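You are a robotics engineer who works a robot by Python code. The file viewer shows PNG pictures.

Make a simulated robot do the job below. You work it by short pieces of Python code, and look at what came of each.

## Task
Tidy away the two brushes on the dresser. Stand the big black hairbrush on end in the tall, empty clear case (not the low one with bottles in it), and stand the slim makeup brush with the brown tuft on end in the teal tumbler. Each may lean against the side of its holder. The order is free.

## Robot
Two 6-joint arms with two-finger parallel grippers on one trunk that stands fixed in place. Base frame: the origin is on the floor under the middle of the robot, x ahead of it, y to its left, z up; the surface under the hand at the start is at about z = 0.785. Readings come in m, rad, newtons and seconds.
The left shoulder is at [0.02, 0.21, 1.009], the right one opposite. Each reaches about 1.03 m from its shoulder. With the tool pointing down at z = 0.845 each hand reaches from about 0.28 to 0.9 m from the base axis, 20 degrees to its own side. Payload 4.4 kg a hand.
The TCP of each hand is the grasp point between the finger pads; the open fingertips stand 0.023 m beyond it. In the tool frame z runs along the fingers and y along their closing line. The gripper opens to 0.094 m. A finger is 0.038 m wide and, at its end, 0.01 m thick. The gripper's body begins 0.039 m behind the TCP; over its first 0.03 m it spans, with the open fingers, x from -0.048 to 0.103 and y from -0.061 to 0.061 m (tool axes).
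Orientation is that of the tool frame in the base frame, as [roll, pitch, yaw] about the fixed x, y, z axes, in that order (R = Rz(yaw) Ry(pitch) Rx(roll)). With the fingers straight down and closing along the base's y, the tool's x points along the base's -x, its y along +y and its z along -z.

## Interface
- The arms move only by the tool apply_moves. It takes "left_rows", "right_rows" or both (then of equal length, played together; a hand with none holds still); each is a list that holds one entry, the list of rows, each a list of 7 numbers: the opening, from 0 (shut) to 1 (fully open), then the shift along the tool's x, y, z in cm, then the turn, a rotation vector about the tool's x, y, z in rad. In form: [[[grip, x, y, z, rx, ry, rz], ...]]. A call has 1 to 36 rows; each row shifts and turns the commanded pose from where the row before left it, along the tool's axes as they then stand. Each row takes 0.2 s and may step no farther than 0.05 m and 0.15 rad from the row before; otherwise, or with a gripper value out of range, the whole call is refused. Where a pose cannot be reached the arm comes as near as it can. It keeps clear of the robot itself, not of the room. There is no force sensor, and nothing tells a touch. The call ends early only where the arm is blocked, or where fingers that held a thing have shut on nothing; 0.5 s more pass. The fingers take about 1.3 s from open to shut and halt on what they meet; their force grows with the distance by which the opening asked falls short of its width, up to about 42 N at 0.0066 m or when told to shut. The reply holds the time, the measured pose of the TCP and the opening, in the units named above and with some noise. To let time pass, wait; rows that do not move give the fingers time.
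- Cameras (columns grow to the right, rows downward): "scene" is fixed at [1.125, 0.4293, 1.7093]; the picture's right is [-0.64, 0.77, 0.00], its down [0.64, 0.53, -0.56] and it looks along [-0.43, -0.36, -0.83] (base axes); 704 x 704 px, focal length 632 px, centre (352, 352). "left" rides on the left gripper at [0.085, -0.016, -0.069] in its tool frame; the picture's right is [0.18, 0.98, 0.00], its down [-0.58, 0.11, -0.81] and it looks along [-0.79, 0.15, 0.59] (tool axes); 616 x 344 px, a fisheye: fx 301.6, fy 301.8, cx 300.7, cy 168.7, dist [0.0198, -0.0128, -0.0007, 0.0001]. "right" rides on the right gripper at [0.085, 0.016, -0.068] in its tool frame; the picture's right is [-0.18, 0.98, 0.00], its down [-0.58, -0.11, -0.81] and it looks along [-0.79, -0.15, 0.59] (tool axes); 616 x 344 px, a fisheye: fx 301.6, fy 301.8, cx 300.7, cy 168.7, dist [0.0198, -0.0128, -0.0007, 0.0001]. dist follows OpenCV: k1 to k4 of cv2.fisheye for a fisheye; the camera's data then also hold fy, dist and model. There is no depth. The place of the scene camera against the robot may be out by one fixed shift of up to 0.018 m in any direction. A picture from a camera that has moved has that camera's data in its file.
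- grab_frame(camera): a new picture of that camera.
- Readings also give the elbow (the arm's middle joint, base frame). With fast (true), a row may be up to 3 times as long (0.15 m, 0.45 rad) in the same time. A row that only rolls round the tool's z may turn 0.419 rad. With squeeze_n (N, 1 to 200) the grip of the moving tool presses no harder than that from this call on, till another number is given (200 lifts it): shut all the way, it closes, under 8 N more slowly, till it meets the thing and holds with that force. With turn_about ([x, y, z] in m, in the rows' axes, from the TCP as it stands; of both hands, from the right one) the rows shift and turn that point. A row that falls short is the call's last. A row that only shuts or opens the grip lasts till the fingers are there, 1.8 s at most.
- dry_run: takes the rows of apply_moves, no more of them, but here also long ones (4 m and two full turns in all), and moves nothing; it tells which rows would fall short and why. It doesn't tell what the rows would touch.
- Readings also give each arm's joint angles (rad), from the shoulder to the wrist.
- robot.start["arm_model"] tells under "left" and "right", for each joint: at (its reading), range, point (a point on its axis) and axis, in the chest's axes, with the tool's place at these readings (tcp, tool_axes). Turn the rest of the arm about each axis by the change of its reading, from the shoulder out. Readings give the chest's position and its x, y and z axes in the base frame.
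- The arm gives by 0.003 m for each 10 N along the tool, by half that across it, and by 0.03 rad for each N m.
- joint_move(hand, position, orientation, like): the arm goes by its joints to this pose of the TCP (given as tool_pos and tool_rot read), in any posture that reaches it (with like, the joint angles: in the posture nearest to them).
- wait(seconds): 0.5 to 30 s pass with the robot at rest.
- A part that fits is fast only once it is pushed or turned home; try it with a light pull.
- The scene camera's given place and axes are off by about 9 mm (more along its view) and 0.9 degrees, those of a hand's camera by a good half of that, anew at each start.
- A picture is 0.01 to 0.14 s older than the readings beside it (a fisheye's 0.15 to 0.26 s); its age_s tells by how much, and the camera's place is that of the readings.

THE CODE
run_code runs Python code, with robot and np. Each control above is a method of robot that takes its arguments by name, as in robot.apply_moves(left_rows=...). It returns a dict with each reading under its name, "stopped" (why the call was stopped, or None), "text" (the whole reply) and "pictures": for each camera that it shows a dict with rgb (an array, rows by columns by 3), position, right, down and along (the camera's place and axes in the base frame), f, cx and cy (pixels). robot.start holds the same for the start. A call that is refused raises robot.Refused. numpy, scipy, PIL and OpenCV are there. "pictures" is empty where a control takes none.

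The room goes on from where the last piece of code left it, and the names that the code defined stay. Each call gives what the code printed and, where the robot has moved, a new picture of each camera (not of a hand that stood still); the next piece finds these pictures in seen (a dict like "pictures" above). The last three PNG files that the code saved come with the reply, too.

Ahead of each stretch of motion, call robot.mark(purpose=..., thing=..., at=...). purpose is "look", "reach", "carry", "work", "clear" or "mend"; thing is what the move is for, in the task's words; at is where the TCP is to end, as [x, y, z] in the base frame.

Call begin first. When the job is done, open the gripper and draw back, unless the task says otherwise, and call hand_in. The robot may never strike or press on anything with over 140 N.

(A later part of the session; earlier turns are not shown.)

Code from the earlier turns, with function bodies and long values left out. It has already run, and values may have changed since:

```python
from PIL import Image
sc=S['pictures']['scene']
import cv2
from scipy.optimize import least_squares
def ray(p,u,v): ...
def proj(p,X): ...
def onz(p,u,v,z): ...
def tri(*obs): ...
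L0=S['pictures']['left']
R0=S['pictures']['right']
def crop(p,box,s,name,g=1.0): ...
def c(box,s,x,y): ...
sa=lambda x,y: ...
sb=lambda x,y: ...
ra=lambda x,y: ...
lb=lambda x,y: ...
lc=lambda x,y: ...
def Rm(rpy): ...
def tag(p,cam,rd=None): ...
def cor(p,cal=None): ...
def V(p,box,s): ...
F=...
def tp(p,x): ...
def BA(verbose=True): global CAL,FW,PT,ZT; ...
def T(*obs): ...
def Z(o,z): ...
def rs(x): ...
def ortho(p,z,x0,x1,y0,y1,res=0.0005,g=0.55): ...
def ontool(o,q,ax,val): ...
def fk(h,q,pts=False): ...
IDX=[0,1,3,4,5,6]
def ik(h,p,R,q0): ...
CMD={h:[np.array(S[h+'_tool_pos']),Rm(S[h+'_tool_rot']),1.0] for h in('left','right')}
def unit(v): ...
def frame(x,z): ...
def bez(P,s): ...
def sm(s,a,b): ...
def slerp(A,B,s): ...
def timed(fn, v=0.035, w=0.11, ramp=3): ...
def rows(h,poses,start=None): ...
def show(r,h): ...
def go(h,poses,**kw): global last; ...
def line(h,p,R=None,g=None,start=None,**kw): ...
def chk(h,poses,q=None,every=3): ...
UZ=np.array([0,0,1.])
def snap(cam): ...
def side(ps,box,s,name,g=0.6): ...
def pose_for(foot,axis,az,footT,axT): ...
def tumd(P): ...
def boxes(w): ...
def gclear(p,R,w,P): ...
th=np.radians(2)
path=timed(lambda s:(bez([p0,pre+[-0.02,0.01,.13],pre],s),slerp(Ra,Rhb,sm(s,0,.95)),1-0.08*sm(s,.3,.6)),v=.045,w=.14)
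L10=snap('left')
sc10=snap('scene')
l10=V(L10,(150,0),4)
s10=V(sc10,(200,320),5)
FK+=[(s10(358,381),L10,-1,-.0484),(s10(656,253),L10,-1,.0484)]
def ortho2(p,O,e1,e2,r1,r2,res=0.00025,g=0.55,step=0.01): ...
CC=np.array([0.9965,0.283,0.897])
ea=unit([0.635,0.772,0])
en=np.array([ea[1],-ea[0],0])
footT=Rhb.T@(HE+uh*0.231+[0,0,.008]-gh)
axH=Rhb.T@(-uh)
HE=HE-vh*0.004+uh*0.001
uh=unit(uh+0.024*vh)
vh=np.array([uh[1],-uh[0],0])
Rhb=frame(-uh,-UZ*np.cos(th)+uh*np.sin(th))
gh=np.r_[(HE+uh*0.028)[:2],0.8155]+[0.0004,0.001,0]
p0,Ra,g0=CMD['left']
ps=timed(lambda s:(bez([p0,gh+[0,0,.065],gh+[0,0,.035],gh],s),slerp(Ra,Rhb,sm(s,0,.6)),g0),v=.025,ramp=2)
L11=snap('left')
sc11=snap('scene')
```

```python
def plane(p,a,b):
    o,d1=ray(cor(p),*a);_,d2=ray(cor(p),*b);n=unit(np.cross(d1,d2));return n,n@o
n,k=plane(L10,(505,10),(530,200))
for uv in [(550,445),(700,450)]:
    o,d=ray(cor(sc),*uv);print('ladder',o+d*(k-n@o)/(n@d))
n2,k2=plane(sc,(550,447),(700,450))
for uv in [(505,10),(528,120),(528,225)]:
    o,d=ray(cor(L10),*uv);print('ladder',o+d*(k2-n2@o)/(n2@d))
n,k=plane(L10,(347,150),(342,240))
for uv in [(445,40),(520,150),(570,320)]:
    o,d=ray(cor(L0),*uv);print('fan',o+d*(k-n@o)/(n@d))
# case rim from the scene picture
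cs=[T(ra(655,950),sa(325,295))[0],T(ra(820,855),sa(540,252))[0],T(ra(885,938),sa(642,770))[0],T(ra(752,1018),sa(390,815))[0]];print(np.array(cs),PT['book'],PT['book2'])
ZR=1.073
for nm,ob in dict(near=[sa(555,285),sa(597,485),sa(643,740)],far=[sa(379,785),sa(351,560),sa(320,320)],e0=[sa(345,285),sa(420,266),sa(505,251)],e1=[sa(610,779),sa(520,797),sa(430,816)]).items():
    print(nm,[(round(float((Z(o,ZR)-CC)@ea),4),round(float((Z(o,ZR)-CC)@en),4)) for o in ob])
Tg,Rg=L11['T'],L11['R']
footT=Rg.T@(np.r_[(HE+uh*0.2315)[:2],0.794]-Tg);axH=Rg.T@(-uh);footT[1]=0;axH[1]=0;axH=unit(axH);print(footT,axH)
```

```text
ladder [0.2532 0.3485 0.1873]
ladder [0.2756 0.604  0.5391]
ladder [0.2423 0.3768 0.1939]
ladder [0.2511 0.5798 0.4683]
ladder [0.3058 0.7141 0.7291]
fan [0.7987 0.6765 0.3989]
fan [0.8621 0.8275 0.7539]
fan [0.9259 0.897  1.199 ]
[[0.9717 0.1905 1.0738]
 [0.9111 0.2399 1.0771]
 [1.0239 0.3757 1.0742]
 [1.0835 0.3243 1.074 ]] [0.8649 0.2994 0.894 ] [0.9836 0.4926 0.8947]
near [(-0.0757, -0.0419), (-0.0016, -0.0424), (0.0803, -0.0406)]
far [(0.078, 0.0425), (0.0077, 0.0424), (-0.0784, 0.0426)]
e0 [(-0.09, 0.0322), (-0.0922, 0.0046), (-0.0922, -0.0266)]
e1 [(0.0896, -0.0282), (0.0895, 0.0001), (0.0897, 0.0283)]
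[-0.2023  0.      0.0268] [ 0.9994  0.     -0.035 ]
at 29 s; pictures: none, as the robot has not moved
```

```python
ZR=1.0745;CC=np.array([0.9958,0.2821,0.897])
def wallpts(C,e1,h1,h2,z0,z1,st=.004):
    e2=np.array([e1[1],-e1[0],0]);o=[]
    for z in np.linspace(z0,z1,int((z1-z0)/st)+2):
        for a in np.linspace(-h1,h1,int(2*h1/st)+1): o+=[(a,h2,z),(a,-h2,z)]
        for b in np.linspace(-h2,h2,int(2*h2/st)+1): o+=[(h1,b,z),(-h1,b,z)]
    o=np.array(o);return np.r_[C[:2],0]+o[:,:1]*e1+o[:,1:2]*e2+o[:,2:]*UZ
CASE=np.vstack([wallpts(CC,ea,.091,.042,.894,ZR,.003),wallpts(CC,ea,.088,.039,.894,ZR,.003)])
OTH=np.vstack([wallpts(np.array([.992,.353]),unit([.522,.853,0]),.12,.09,.785,.894,.008),wallpts(np.array([.856,-.123]),unit([.52,.854,0]),.125,.055,.785,.892,.008),
  wallpts(np.array([.944,.112]),ea,.018,.018,.785,.894,.008),wallpts(np.array([1.003,.145]),ea,.025,.025,.785,.982,.008),wallpts(np.array([1.01,.08]),ea,.025,.025,.785,1.0,.008)])
nH=unit(UZ-(UZ@axH)*axH);BH=np.stack([axH,np.cross(nH,axH),nH],1)
def bclear(p,R,P):
    X=((P-p)@R-footT)@BH;out=[]
    for b in [((0,.1),(-.015,.015),(-.014,.009)),((.097,.232),(-.034,.034),(-.034,.009))]:
        b=np.array(b);d=np.maximum(np.maximum(b[:,0]-X,X-b[:,1]),0);out.append(np.linalg.norm(d,axis=1).min())
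    return np.array(out)
azh=np.radians(-32);hh=np.array([np.cos(azh),np.sin(azh),0])
def hpose(a,n,z,lean,side=0):
    l=np.radians(lean);return pose_for(np.r_[(CC+ea*a+en*n)[:2],z],UZ*np.cos(l)+hh*np.sin(l)+ea*np.radians(side),azh,footT,axH)
pE,RE=hpose(-.035,0.0,ZR+.025,-12)
def Rpa(pitch,az):
    h=np.array([np.cos(az),np.sin(az),0]);return frame(h*np.sin(pitch)+UZ*np.cos(pitch),h*np.cos(pitch)-UZ*np.sin(pitch))
p0,Ra,_=CMD['left'];az0=np.arctan2(-uh[1],-uh[0]);pi0=np.pi/2-th;pi1=-np.arcsin(RE[2,2])
print(abs(Rpa(pi0,az0)-Ra).max(),abs(Rpa(pi1,azh)-RE).max(),pE)
def fn(s): return (bez([p0,p0+[-.035,-.005,.12],[.74,.10,1.15],[.76,.25,1.34],pE],s),Rpa(pi0+(pi1-pi0)*sm(s,.03,.95),az0+(azh-az0)*sm(s,.05,.92)),0.0)
path=timed(fn,v=.04,w=.13);print(len(path));chk('left',path)
for p,R,g in path: print(p,p+R@footT,'case',bclear(p,R,CASE).min().round(3),gclear(p,R,.063,CASE).min().round(3),'other',bclear(p,R,OTH).min().round(3),gclear(p,R,.063,OTH).min().round(3))
print(robot.dry_run(left_rows=[rows('left',path)])['text'])
```

```text
0.06979899340500205 1.1102230246251565e-16 [0.9214 0.2877 1.2941]
28
0 [0.804  0.0378 0.8218] [-0.27  1.28  0.91 -0.34  1.08  1.6 ] dq 0.09 err 0.0000
3 [0.7853 0.0454 0.9026] [-0.29  1.13  0.99 -0.23  1.14  1.61] dq 0.07 err 0.0000
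6 [0.7733 0.065  0.9803] [-0.26  1.01  0.99 -0.    1.21  1.65] dq 0.08 err 0.0000
9 [0.7677 0.0885 1.046 ] [-0.21  0.89  1.01  0.23  1.2   1.72] dq 0.08 err 0.0000
12 [0.7669 0.1152 1.1057] [-0.15  0.78  1.06  0.46  1.1   1.75] dq 0.08 err 0.0000
15 [0.7712 0.1451 1.1616] [-0.1   0.67  1.13  0.7   0.95  1.73] dq 0.08 err 0.0000
18 [0.7827 0.1788 1.2143] [-0.04  0.6   1.17  0.99  0.79  1.61] dq 0.10 err 0.0000
21 [0.8067 0.2182 1.2632] [0.02 0.58 1.14 1.33 0.68 1.39] dq 0.12 err 0.0000
24 [0.8669 0.2677 1.2994] [0.07 0.69 0.89 1.54 0.65 1.29] dq 0.14 err 0.0000
27 [0.9214 0.2877 1.2941] [0.08 0.88 0.53 1.34 0.68 1.55] dq 0.05 err 0.0000
[0.804  0.0378 0.8218] [0.8881 0.2206 0.788 ] case 0.094 0.166 other 0.036 0.022
[0.7989 0.038  0.8408] [0.883  0.2208 0.8065] case 0.077 0.169 other 0.04 0.027
[0.7918 0.0406 0.8709] [0.8725 0.2236 0.8308] case 0.056 0.17 other 0.047 0.037
[0.7853 0.0454 0.9026] [0.857  0.2294 0.8512] case 0.046 0.165 other 0.051 0.046
[0.7803 0.0513 0.9306] [0.8406 0.2353 0.8662] case 0.052 0.155 other 0.053 0.057
[0.7764 0.0579 0.9563] [0.824  0.2403 0.8782] case 0.066 0.144 other 0.056 0.076
[0.7733 0.065  0.9803] [0.8078 0.2439 0.8884] case 0.082 0.134 other 0.06 0.097
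[0.7709 0.0725 1.0031] [0.7924 0.2458 0.8976] case 0.098 0.128 other 0.067 0.119
[0.769  0.0803 1.0249] [0.7781 0.2461 0.9063] case 0.113 0.126 other 0.078 0.14
[0.7677 0.0885 1.046 ] [0.7654 0.2447 0.9147] case 0.118 0.122 other 0.091 0.161
[0.7669 0.0971 1.0664] [0.7545 0.2419 0.9232] case 0.122 0.123 other 0.103 0.171
[0.7666 0.106  1.0863] [0.7458 0.2378 0.932 ] case 0.126 0.125 other 0.115 0.178
[0.7669 0.1152 1.1057] [0.7396 0.2328 0.9412] case 0.129 0.128 other 0.125 0.186
[0.7677 0.1248 1.1247] [0.736  0.2271 0.951 ] case 0.131 0.131 other 0.134 0.195
[0.7691 0.1347 1.1434] [0.7354 0.2211 0.9616] case 0.131 0.135 other 0.142 0.205
[0.7712 0.1451 1.1616] [0.7378 0.2152 0.9729] case 0.127 0.136 other 0.149 0.216
[0.7741 0.1558 1.1795] [0.7434 0.2099 0.9851] case 0.121 0.138 other 0.154 0.229
[0.7778 0.1671 1.1971] [0.7522 0.2055 0.9983] case 0.114 0.142 other 0.16 0.242
[0.7827 0.1788 1.2143] [0.7643 0.2025 1.0124] case 0.107 0.147 other 0.165 0.256
[0.7888 0.1911 1.2311] [0.7797 0.2013 1.0275] case 0.102 0.155 other 0.171 0.271
[0.7966 0.2042 1.2475] [0.7986 0.2023 1.0434] case 0.094 0.166 other 0.176 0.286
[0.8067 0.2182 1.2632] [0.821  0.2059 1.06  ] case 0.073 0.177 other 0.167 0.301
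[0.8201 0.2333 1.278 ] [0.8477 0.2126 1.0769] case 0.046 0.19 other 0.161 0.316
[0.8391 0.2499 1.291 ] [0.8794 0.2228 1.0928] case 0.024 0.194 other 0.157 0.326
[0.8669 0.2677 1.2994] [0.917  0.2363 1.1041] case 0.027 0.191 other 0.152 0.327
[0.8967 0.2805 1.2992] [0.9488 0.2479 1.1047] case 0.029 0.183 other 0.144 0.317
[0.9152 0.2861 1.2957] [0.9674 0.2535 1.1011] case 0.031 0.176 other 0.137 0.309
[0.9214 0.2877 1.2941] [0.9736 0.2551 1.0995] case 0.032 0.173 other 0.135 0.305
every row is in reach
at 29 s; pictures: scene
```

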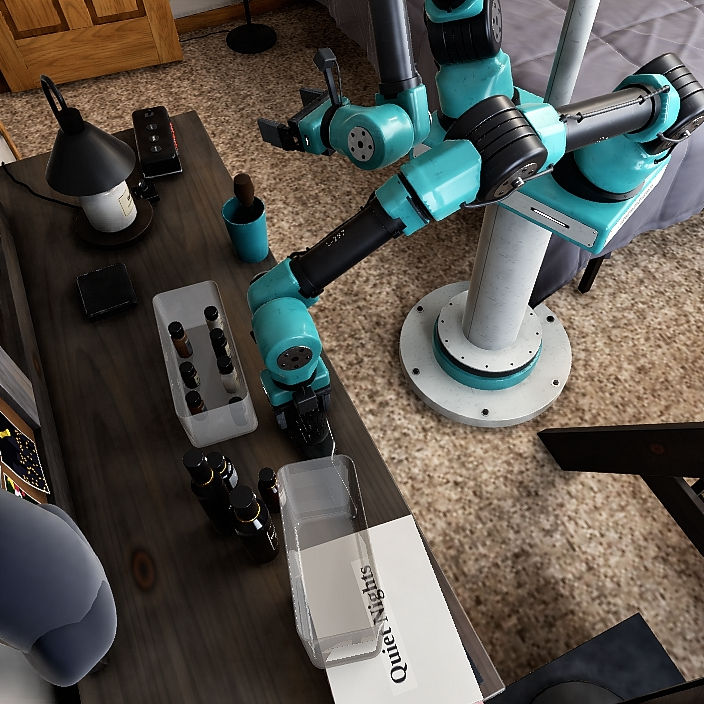

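```python
pi0=np.pi/2+th
pM=np.array([0.825,0.235,1.285]);piM=np.radians(-4);azM=np.radians(-33)
print(abs(Rpa(pi0,az0)-Ra).max())
def fn(s): return (bez([p0,p0+[-.035,-.005,.14],[.76,.13,1.13],pM],s),Rpa(pi0+(piM-pi0)*sm(s,.04,1.1)/sm(1,.04,1.1),az0+(azM-az0)*sm(s,.06,1.1)/sm(1,.06,1.1)),0.0)
path=timed(fn,v=.04,w=.13);print(len(path));chk('left',path,every=5)
cl=np.array([[bclear(p,R,CASE).min(),gclear(p,R,.063,CASE).min(),bclear(p,R,OTH).min(),gclear(p,R,.063,OTH).min(),(p+R@footT)[2]-.794] for p,R,g in path]);print(cl.min(0))
assert cl[:,:4].min()>.018 and cl[:,4].min()>0
d=robot.dry_run(left_rows=[rows('left',path)])['text'];print(d);assert 'every row' in d
pF,RF=hpose(-.035,-.002,.898,6)
robot.mark(purpose="carry",thing="big black hairbrush",at=pF.tolist())
r=go('left',path,squeeze_n=36)
L12=snap('left');sc12=snap('scene')
side([L11,L12],(190,50,400,260),3,'a.png',0.5)
def overlay(p,sets,box,s,name,g=.6):
    im=np.array(Image.fromarray((255*(p['rgb']/255.)**g).astype(np.uint8)).crop(box).resize(((box[2]-box[0])*s,(box[3]-box[1])*s),Image.BICUBIC))
    for P,col in sets:
        for u,v in proj(cor(p),P): cv2.circle(im,(int(round((u-box[0]+.5)*s-.5)),int(round((v-box[1]+.5)*s-.5))),2,col,-1)
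    Image.fromarray(im).save(name)
prof=[(0,0),(.004,.009),(.02,.013),(.05,.013),(.09,.011),(.122,.027),(.167,.0335),(.205,.029),(.225,.017),(.2315,0)]
OUT=np.array([(s_,sg_*w,-.003) for s_,w in prof for sg_ in(-1,1)])@BH.T+footT
RIM=wallpts(CC,ea,.091,.042,ZR,ZR,.01)
overlay(sc12,[(L12['T']+OUT@L12['R'].T,(255,0,0)),(RIM,(0,255,0))],(250,150,550,680),2,'b.png')
```

```text
1.1102230246251565e-16
25
0 [0.8042 0.0378 0.822 ] [-0.29  1.27  0.95 -0.43  1.06  1.66] dq 0.01 err 0.0000
5 [0.7823 0.0584 0.9491] [-0.28  1.07  0.98 -0.12  1.19  1.67] dq 0.09 err 0.0000
10 [0.7779 0.0947 1.0435] [-0.18  0.88  1.02  0.31  1.12  1.75] dq 0.09 err 0.0000
15 [0.7839 0.1386 1.1299] [-0.09  0.71  1.16  0.77  0.86  1.67] dq 0.10 err 0.0000
20 [0.8038 0.1955 1.2251] [0.   0.6  1.2  1.35 0.64 1.33] dq 0.12 err 0.0000
24 [0.825 0.235 1.285] [0.03 0.59 1.11 1.54 0.6  1.23] dq 0.01 err 0.0000
[0.0374 0.1105 0.0357 0.0214 0.0082]
every row is in reach
t 33.9 stopped None pos [0.8251 0.2351 1.2846] err [ 0.0001  0.0001 -0.0004] [ 0.0043  0.0032 -0.0016] grip 0.0633 q [0.033 0.59  0.    1.107 1.534 0.597 1.234]
at 34 s; pictures: scene, left, a.png, b.png
```

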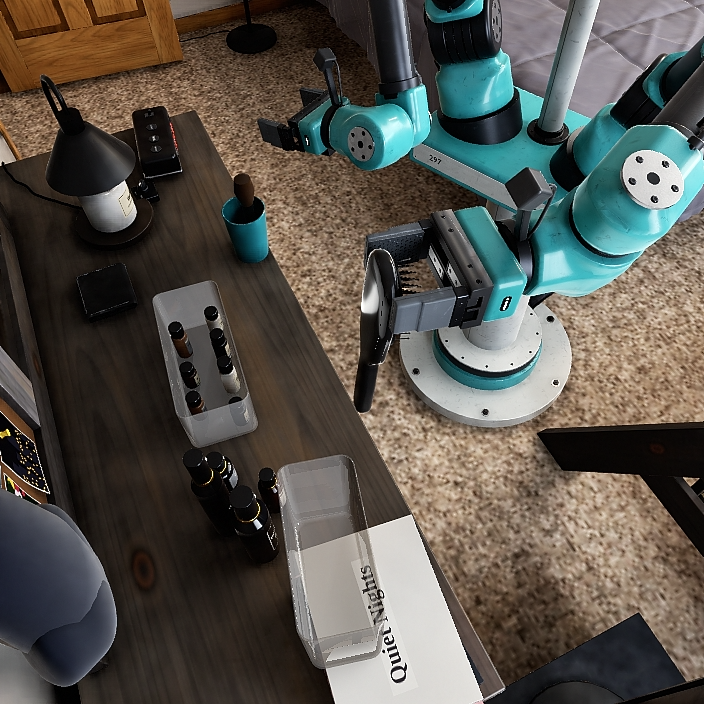

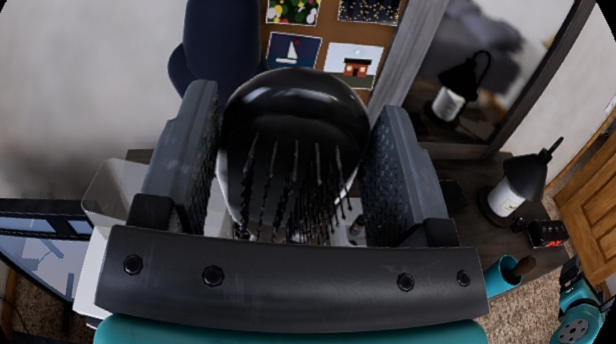

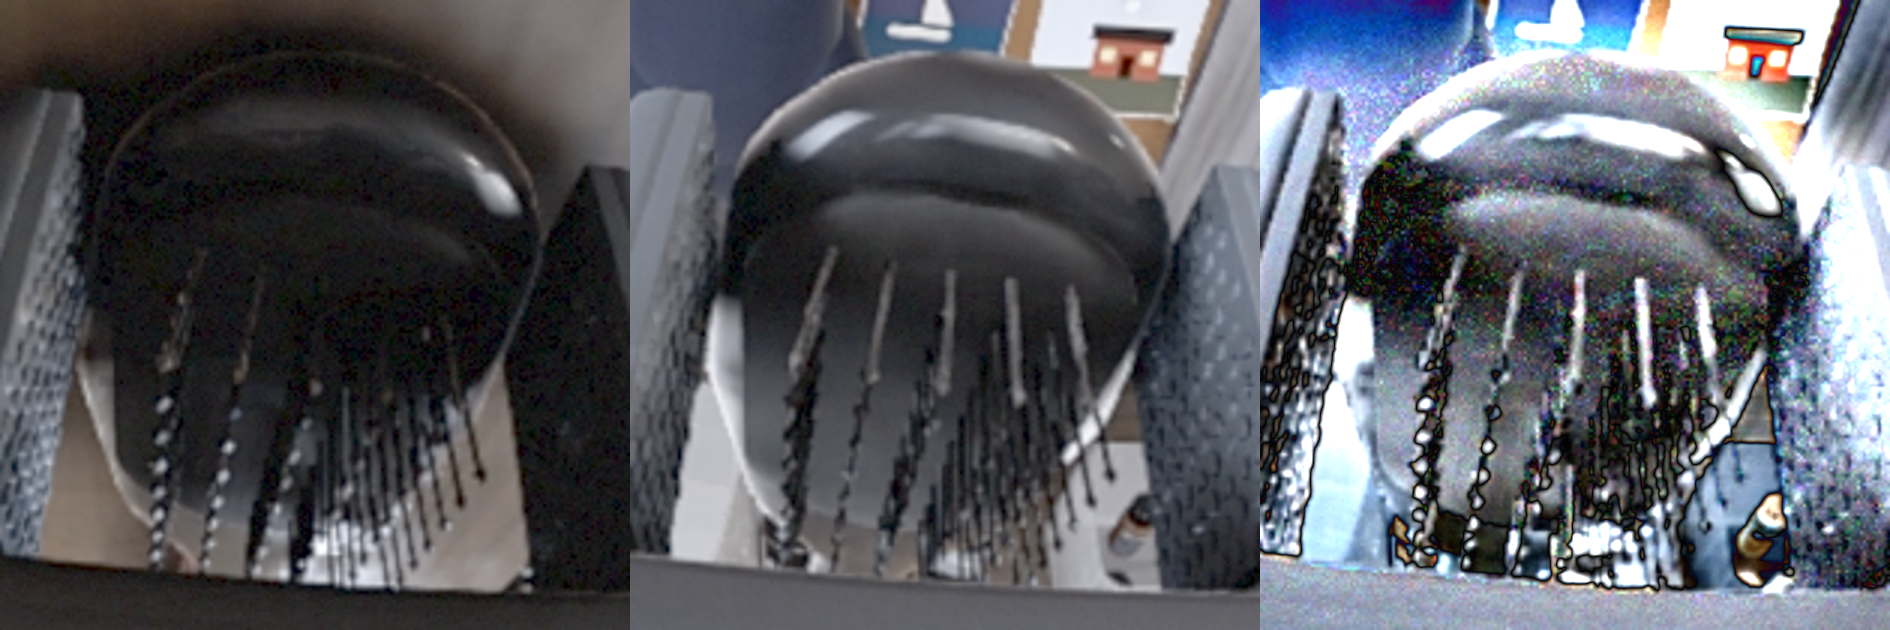

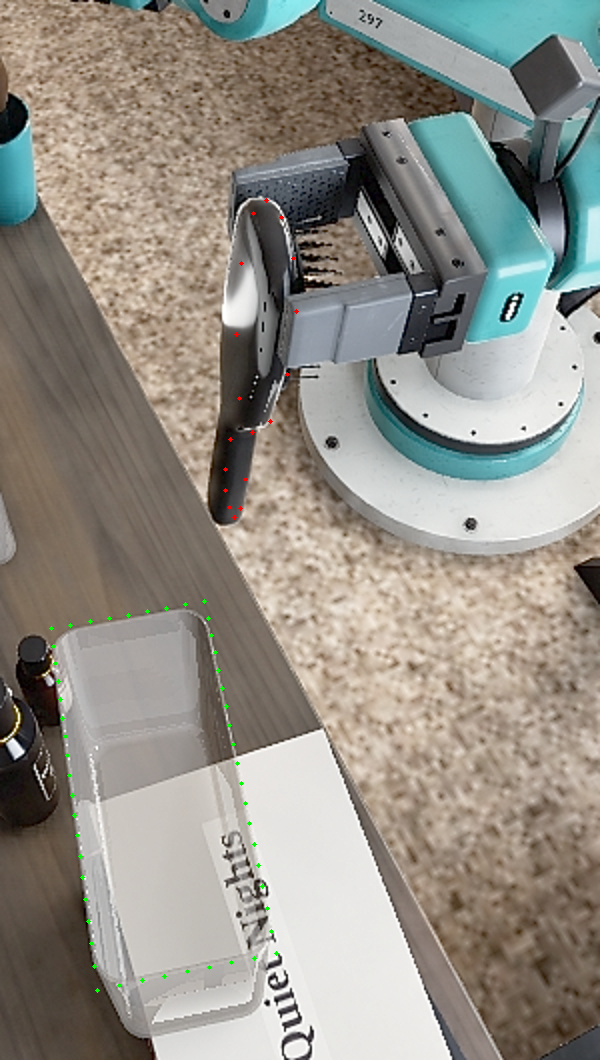

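```python
FC=np.array([(x,y,.023) for x in(-.018,.018) for y in(-.0417,-.0317,.0317,.0417)])
MID=np.array([(s_,0,n_) for s_ in np.arange(0,.24,.02) for n_ in(.009,-.014,-.034)])@BH.T+footT
W=lambda P,p=L12:p['T']+P@p['R'].T
overlay(sc12,[(W(FC),(255,0,0)),(W(MID),(0,255,0))],(335,215,455,425),6,'a.png')
overlay(L12,[(RIM,(0,255,0)),(wallpts(CC,ea,.091,.042,.894,.894,.02),(255,0,0))],(60,140,260,340),5,'b.png',.9)
```

```text
at 34 s; pictures: a.png, b.png
```

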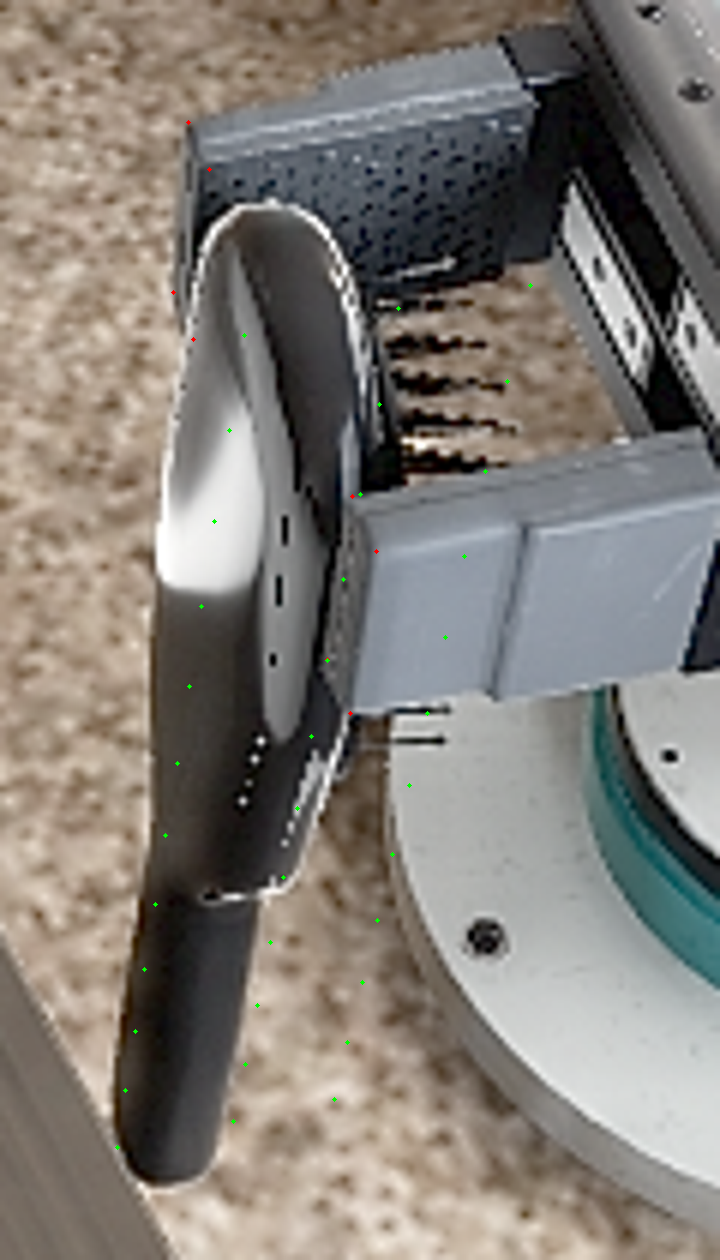

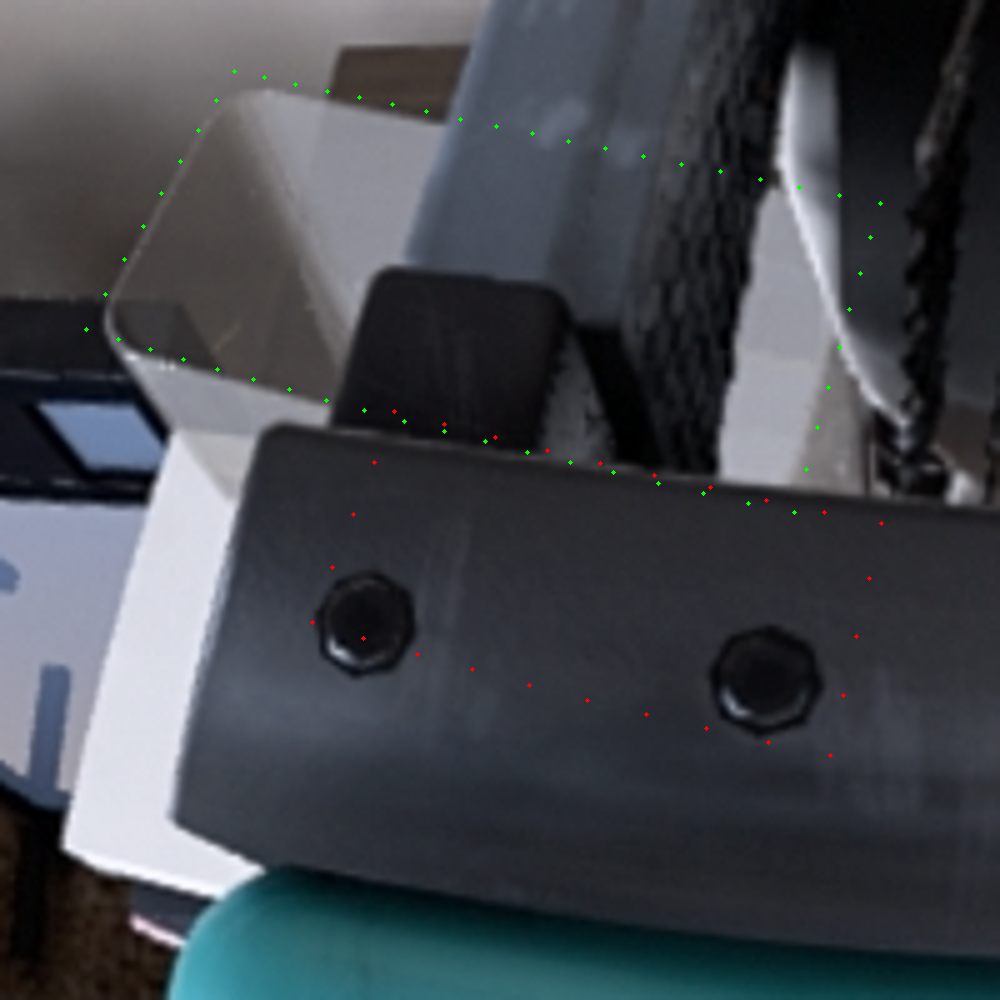

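```python
azh=np.radians(-31);hh=np.array([np.cos(azh),np.sin(azh),0])
pF,RF=hpose(-.026,-.007,.899,8,-3)
pI,RI=hpose(-.028,.009,.988,1.5,-1)
p0,Ra,_=CMD['left'];f0=p0+Ra@footT;fI=pI+RI@footT
_,Rmid=hpose(-.03,0,1.1,-13)
print(f0,fI)
cp=[f0,f0+[.04,.025,.035],fI+[-.005,0,.16],fI+[0,0,.125],fI]
def fn(s):
    R=slerp(slerp(Ra,Rmid,sm(s,0,.5)),RI,sm(s,.58,1.15)/sm(1,.58,1.15));return (bez(cp,s)-R@footT,R,0.0)
path=timed(fn,v=.022,w=.1);print(len(path));q=chk('left',path,every=2)
fF=pF+RF@footT
def fn2(s):
    R=slerp(RI,RF,s);return (fI+(fF-fI)*s-R@footT,R,0.0)
path2=timed(fn2,v=.014,w=.1,ramp=3);chk('left',path2,q)
for p,R,g in path+path2: print(p,p+R@footT,'case',bclear(p,R,CASE),gclear(p,R,.063,CASE).min().round(4))
print(gclear(pF,RF,.08,CASE))
print(robot.dry_run(left_rows=[rows('left',path+path2)])['text'])
```

```text
[0.8593 0.2128 1.0851] [0.985  0.2548 0.988 ]
15
0 [0.8274 0.2366 1.2871] [0.03 0.59 1.1  1.53 0.6  1.24] dq 0.01 err 0.0000
2 [0.8469 0.2502 1.3022] [0.04 0.64 0.98 1.46 0.61 1.34] dq 0.07 err 0.0000
4 [0.8772 0.272  1.3149] [0.06 0.72 0.81 1.47 0.63 1.38] dq 0.09 err 0.0000
6 [0.9131 0.2845 1.3012] [0.07 0.84 0.6  1.41 0.65 1.48] dq 0.10 err 0.0000
8 [0.9385 0.2781 1.2723] [0.05 0.94 0.46 1.21 0.65 1.66] dq 0.11 err 0.0000
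10 [0.9561 0.2688 1.2392] [0.03 1.02 0.36 1.03 0.65 1.81] dq 0.08 err 0.0000
12 [0.9673 0.2615 1.2048] [0.03 1.07 0.32 0.94 0.66 1.87] dq 0.03 err 0.0000
14 [0.9704 0.2594 1.1915] [0.03 1.09 0.32 0.92 0.66 1.88] dq 0.00 err 0.0000
0 [0.9705 0.2593 1.1894] [0.03 1.09 0.32 0.92 0.66 1.87] dq 0.01 err 0.0000
3 [0.9719 0.2573 1.1598] [0.04 1.09 0.38 0.93 0.64 1.82] dq 0.02 err 0.0000
6 [0.9737 0.2549 1.1217] [0.05 1.1  0.43 0.94 0.61 1.77] dq 0.01 err 0.0000
9 [0.9745 0.2536 1.1027] [0.05 1.11 0.45 0.93 0.6  1.75] dq 0.00 err 0.0000
[0.8274 0.2366 1.2871] [0.8618 0.2143 1.0872] case [0.0354 0.1133] 0.1967
[0.8348 0.2415 1.2932] [0.8699 0.2187 1.0935] case [0.0307 0.1183] 0.1986
[0.8469 0.2502 1.3022] [0.8853 0.2257 1.1033] case [0.0306 0.1268] 0.2015
[0.8615 0.2612 1.3105] [0.9058 0.2336 1.1132] case [0.0377 0.1347] 0.2037
[0.8772 0.272  1.3149] [0.9284 0.2408 1.1198] case [0.0425 0.1377] 0.202
[0.8957 0.2806 1.3127] [0.9512 0.2472 1.1192] case [0.043  0.1331] 0.1948
[0.9131 0.2845 1.3012] [0.9683 0.2514 1.1076] case [0.0369 0.1204] 0.1804
[0.9271 0.2824 1.287 ] [0.9766 0.2532 1.0912] case [0.0302 0.1055] 0.165
[0.9385 0.2781 1.2723] [0.9808 0.2541 1.0741] case [0.0218 0.0906] 0.15
[0.948  0.2734 1.2564] [0.983  0.2545 1.0562] case [0.0203 0.075 ] 0.1345
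[0.9561 0.2688 1.2392] [0.9842 0.2547 1.0376] case [0.0195 0.0584] 0.1179
[0.9627 0.2646 1.2208] [0.9848 0.2547 1.0182] case [0.0191 0.0411] 0.1005
[0.9673 0.2615 1.2048] [0.9849 0.2548 1.0016] case [0.0184 0.0268] 0.0852
[0.9697 0.2599 1.1948] [0.985  0.2548 0.9914] case [0.0171 0.019 ] 0.0757
[0.9704 0.2594 1.1915] [0.985  0.2548 0.988 ] case [0.0166 0.0167] 0.0725
[0.9705 0.2593 1.1894] [0.9847 0.255  0.9859] case [0.0167 0.0153] 0.0705
[0.9708 0.2589 1.183 ] [0.9839 0.2559 0.9794] case [0.0169 0.012 ] 0.0646
[0.9713 0.2582 1.1725] [0.9826 0.2573 0.9687] case [0.0174 0.0109] 0.0548
[0.9719 0.2573 1.1598] [0.981  0.259  0.9559] case [0.0181 0.0102] 0.043
[0.9725 0.2565 1.1471] [0.9794 0.2607 0.9432] case [0.0188 0.0095] 0.0315
[0.9731 0.2557 1.1344] [0.9778 0.2623 0.9305] case [0.0195 0.0089] 0.0204
[0.9737 0.2549 1.1217] [0.9762 0.264  0.9179] case [0.0195 0.0082] 0.0112
[0.9741 0.2542 1.1111] [0.9749 0.2654 0.9074] case [0.0177 0.0075] 0.0085
[0.9744 0.2538 1.1048] [0.9741 0.2662 0.9011] case [0.0165 0.0072] 0.0072
[0.9745 0.2536 1.1027] [0.9739 0.2665 0.899 ] case [0.0162 0.0071] 0.0066
[0.0066 0.0253 0.0047 0.0147 0.0066 0.0096 0.0068 0.0453]
every row is in reach
at 34 s; pictures: scene
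```

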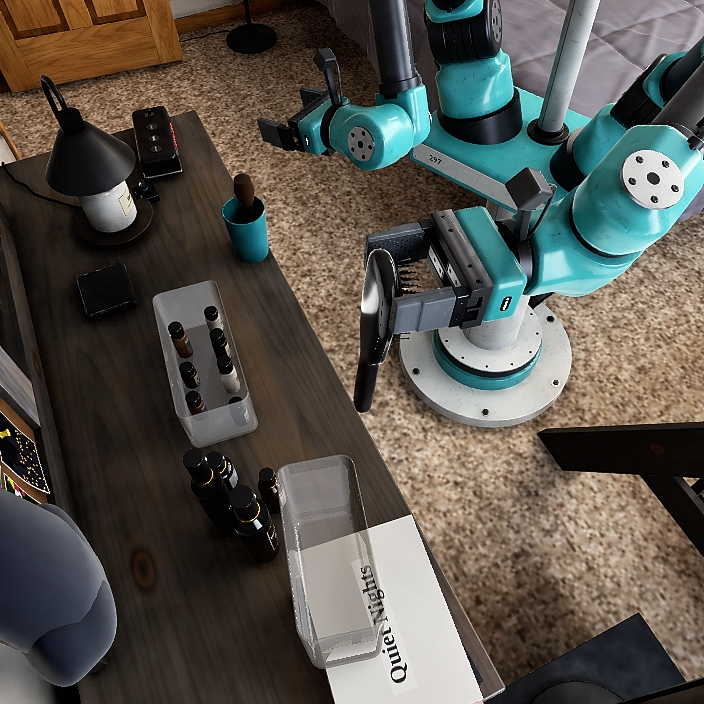

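```python
robot.mark(purpose="carry",thing="big black hairbrush",at=pF.tolist())
r=go('left',path)
L13=snap('left');sc13=snap('scene')
W=lambda P,p:p['T']+P@p['R'].T
print(W(footT,L13),bclear(L13['T'],L13['R'],CASE))
overlay(sc13,[(W(FC,L13),(255,0,0)),(RIM,(0,255,0))],(230,370,480,680),4,'a.png')
overlay(L13,[(RIM,(0,255,0))],(0,0,616,344),2,'b.png',.8)
```

```text
t 37.4 stopped None pos [0.9718 0.2585 1.1894] err [ 0.0014 -0.0009 -0.0021] [ 0.0017 -0.0023  0.0001] grip 0.0633 q [0.028 1.094 0.    0.302 0.915 0.66  1.883]
[0.9869 0.2542 0.9859] [0.0148 0.014 ]
at 37 s; pictures: scene, left, a.png, b.png
```

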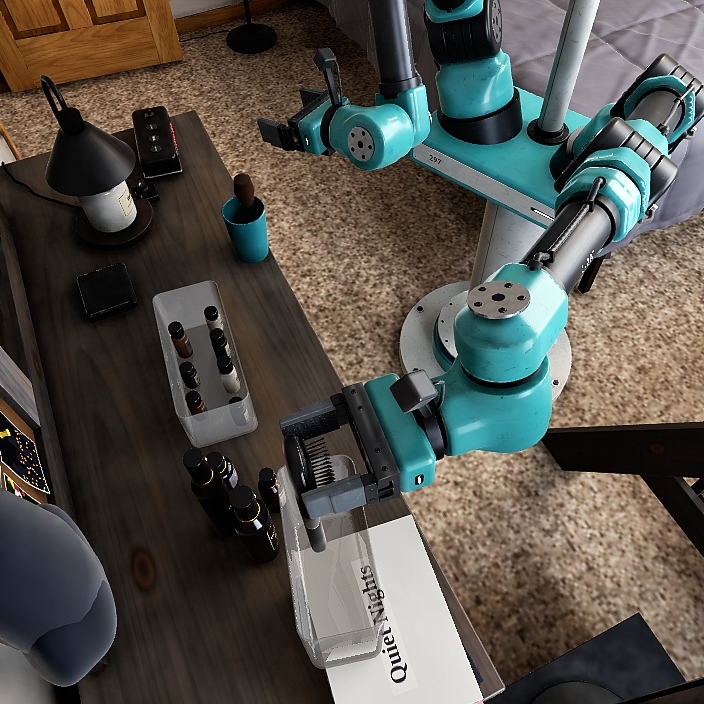

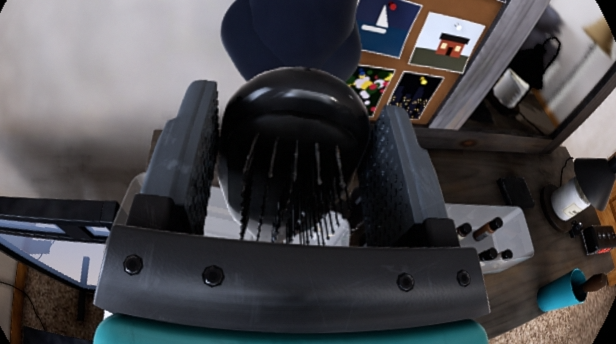

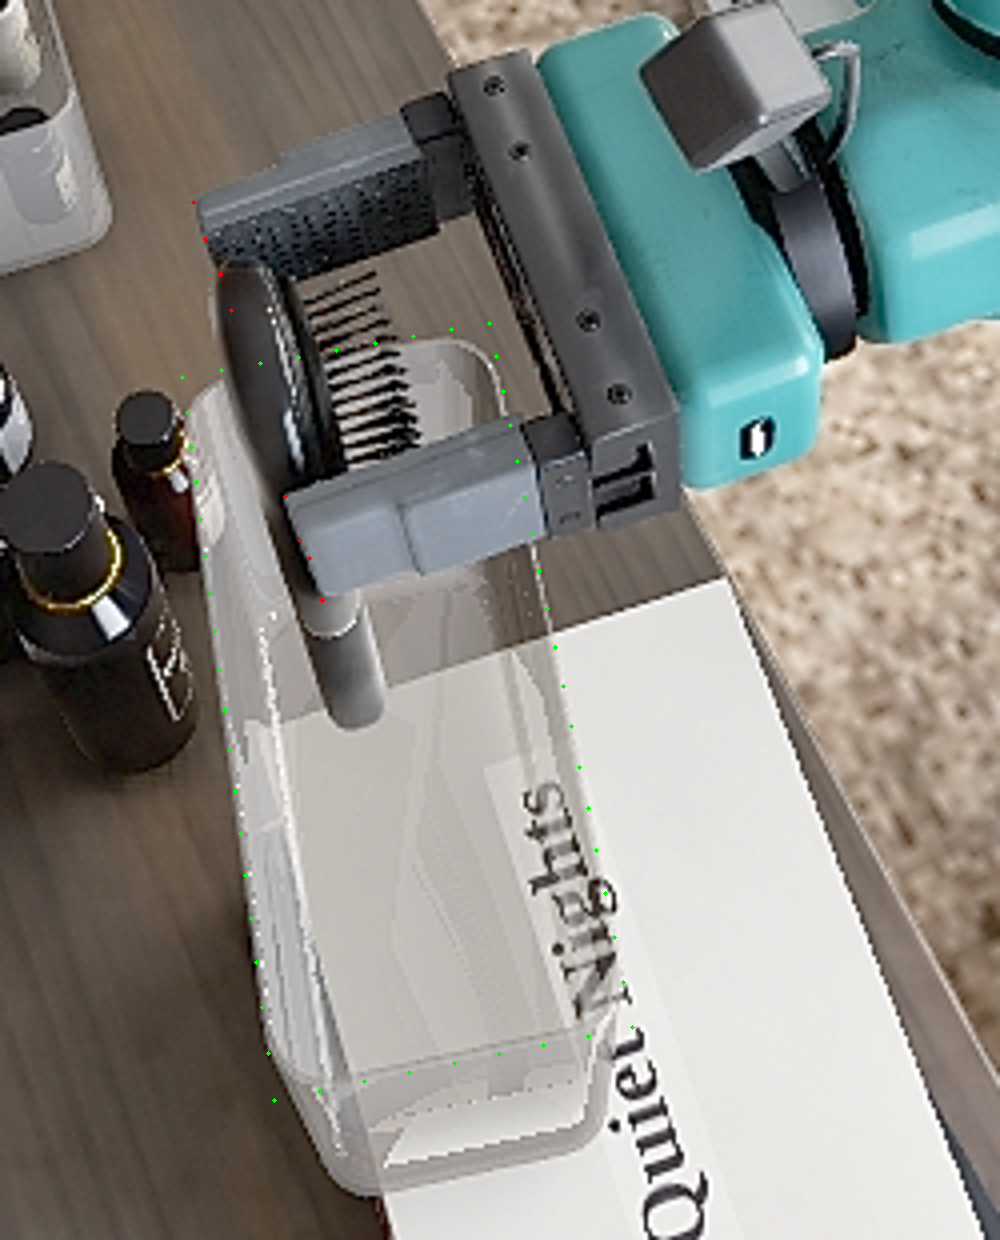

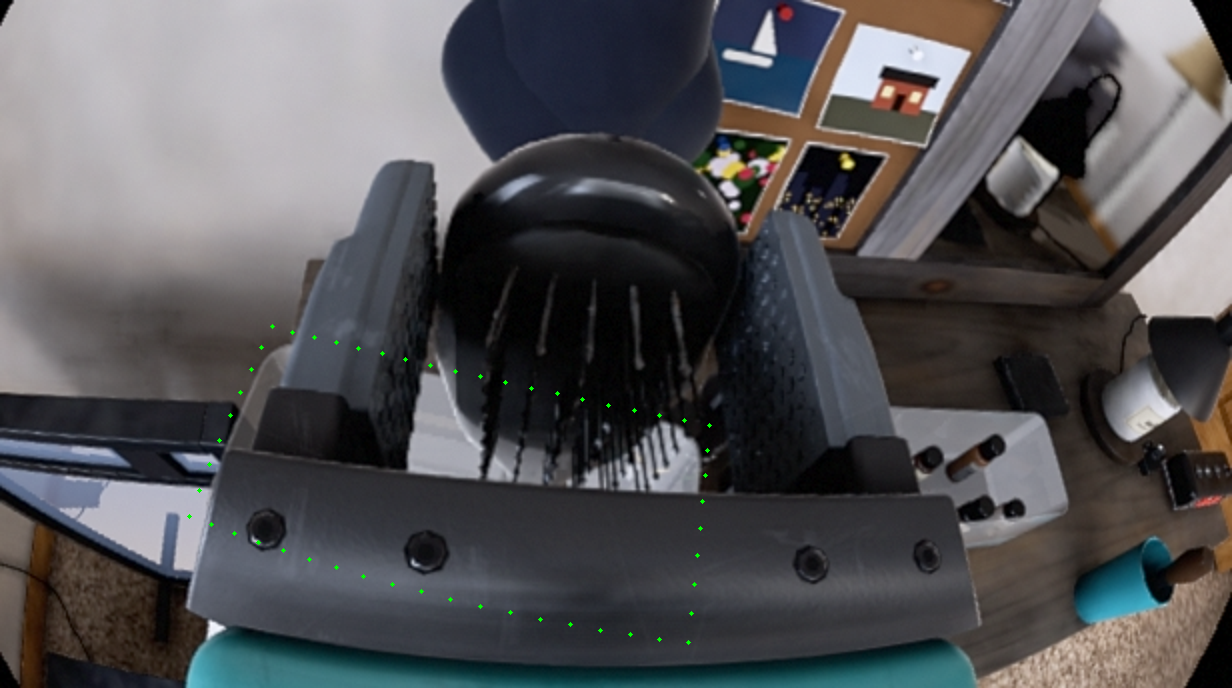

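```python
crop(L13,(100,160,230,250),8,'a.png',0.8);crop(L13,(290,190,370,260),10,'b.png',0.8)
l12=V(L12,(60,140),5);l13=V(L13,(0,0),2);s13=V(sc13,(230,370),4);s12=V(sc12,(335,215),6)
for p in(L0,L10,L11,L12,L13): print(p['R'].T@(p['position']-p['T']),p['R'].T@p['along'],p['R'].T@p['right'])
F['book2'].append(l12(63,849))
FK+=[(s13(208,238),L13,1,.0317),(s13(287,495),L13,1,-.0317),(s12(207,165),L12,1,.0317),(s12(355,497),L12,1,-.0317)]
BA(False);print(PT['book'],PT['book2'])
ED=[(o,1,-1) for o in [sa(555,285),sa(597,485),sa(643,740),l12(200,372),l12(320,403)]]+[(o,1,1) for o in [sa(379,785),sa(351,560),sa(320,320),l12(290,94),l12(440,123),l13(290,345),l13(430,373)]]
ED+=[(o,0,-1) for o in [sa(345,285),sa(420,266),sa(505,251),l13(701,460),l13(698,490)]]+[(o,0,1) for o in [sa(610,779),sa(520,797),sa(430,816),l12(190,148),l12(120,275),l13(250,385),l13(225,445)]]
def rc(x):
    E=[np.array([np.cos(x[3]),np.sin(x[3])]),np.array([np.sin(x[3]),-np.cos(x[3])])]
    return np.array([(Z(o,x[2])[:2]-x[:2])@E[i]*s_-x[4+i] for o,i,s_ in ED])
s=least_squares(rc,[*CC[:2],ZR,np.arctan2(ea[1],ea[0]),.091,.042]);print(s.x,np.arctan2(ea[1],ea[0]),s.fun)
print(np.array([T(ra(655,950),sa(325,295))[0],T(ra(885,938),sa(642,770))[0],T(ra(752,1018),sa(390,815))[0]]))
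```

```text
[ 0.0853 -0.0168 -0.0662] [-0.7911  0.1479  0.5937] [ 0.1832  0.9831 -0.0006]
[ 0.0859 -0.0152 -0.068 ] [-0.7928  0.1484  0.5912] [ 0.1832  0.9831 -0.001 ]
[ 0.0865 -0.016  -0.0683] [-0.7925  0.1477  0.5917] [0.1844 0.9828 0.0015]
[ 0.0851 -0.0162 -0.068 ] [-0.7915  0.1472  0.5931] [ 0.1827  0.9831 -0.0001]
[ 0.0849 -0.0156 -0.0687] [-0.7929  0.1478  0.5912] [0.1841 0.9829 0.0013]
{'scene': array([ 0.0049,  0.008 ,  0.0011, -0.0001, -0.0159,  0.0043]), 'left': array([ 0.0029, -0.0024,  0.0013, -0.0003, -0.0017,  0.0082]), 'right': array([ 0.0027,  0.0019,  0.    ,  0.0002, -0.0001,  0.0069])} [0.018  0.0232 0.7848] 31.550418690238153
[0.8645 0.2994 0.8927] [0.9829 0.4931 0.8915]
[0.9961 0.2823 1.0723 0.8896 0.0904 0.0415] 0.8824624718083827 [ 0.001   0.0009 -0.0015  0.0001 -0.0005  0.0016  0.001   0.0006  0.0004
  0.0009 -0.0034 -0.0011 -0.0009  0.0011  0.0009 -0.0004 -0.0007  0.0002
 -0.0001 -0.0001  0.0016  0.0012 -0.0012 -0.0015]
[[0.9716 0.1902 1.0724]
 [1.0239 0.3756 1.0724]
 [1.0836 0.3241 1.0721]]
at 37 s; pictures: a.png, b.png
```

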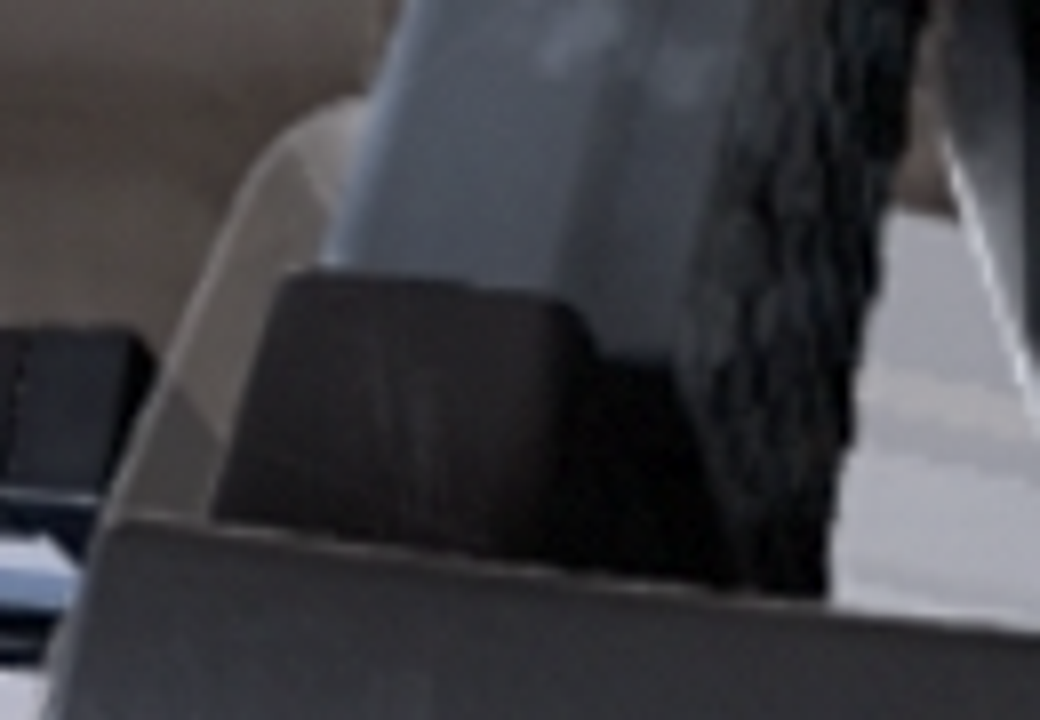

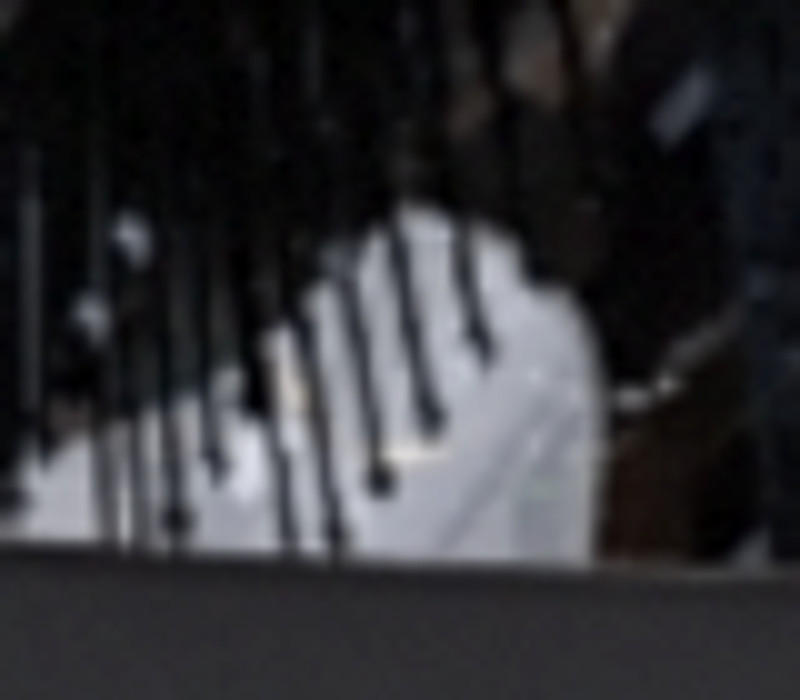

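```python
ZR=1.0723
pF,RF=hpose(-.026,-.008,.8982,8,-3);fF=pF+RF@footT
path2=timed(fn2,v=.014,w=.1,ramp=3)
robot.mark(purpose="carry",thing="big black hairbrush",at=pF.tolist())
r=go('left',path2)
L14=snap('left');sc14=snap('scene')
CASE=np.vstack([wallpts(CC,ea,.0905,.0418,.894,ZR,.003),wallpts(CC,ea,.0875,.0388,.894,ZR,.003)]);RIM=wallpts(CC,ea,.0905,.0418,ZR,ZR,.01)
print(W(footT,L14),bclear(L14['T'],L14['R'],CASE),gclear(L14['T'],L14['R'],.08,CASE),gclear(L14['T'],L14['R'],.094,CASE))
overlay(sc14,[(RIM,(0,255,0))],(230,420,480,690),4,'a.png')
side([L13,L14],(190,50,400,260),3,'b.png',0.5)
side([sc13,sc14],(280,580,400,680),4,'c.png',0.8)
```

```text
t 39.7 stopped None pos [0.9743 0.2533 1.1046] err [ 0.0005 -0.001   0.0027] [ 0.0002 -0.0047 -0.003 ] grip 0.0633 q [0.051 1.108 0.    0.445 0.941 0.606 1.749]
[0.9746 0.2662 0.9009] [0.0167 0.0074] [0.0089 0.0266 0.0088 0.0187 0.0105 0.0123 0.0076 0.0461] [0.0068 0.0276 0.0087 0.019  0.0105 0.0123 0.0076 0.0461]
at 40 s; pictures: scene, left, a.png, b.png, c.png
```

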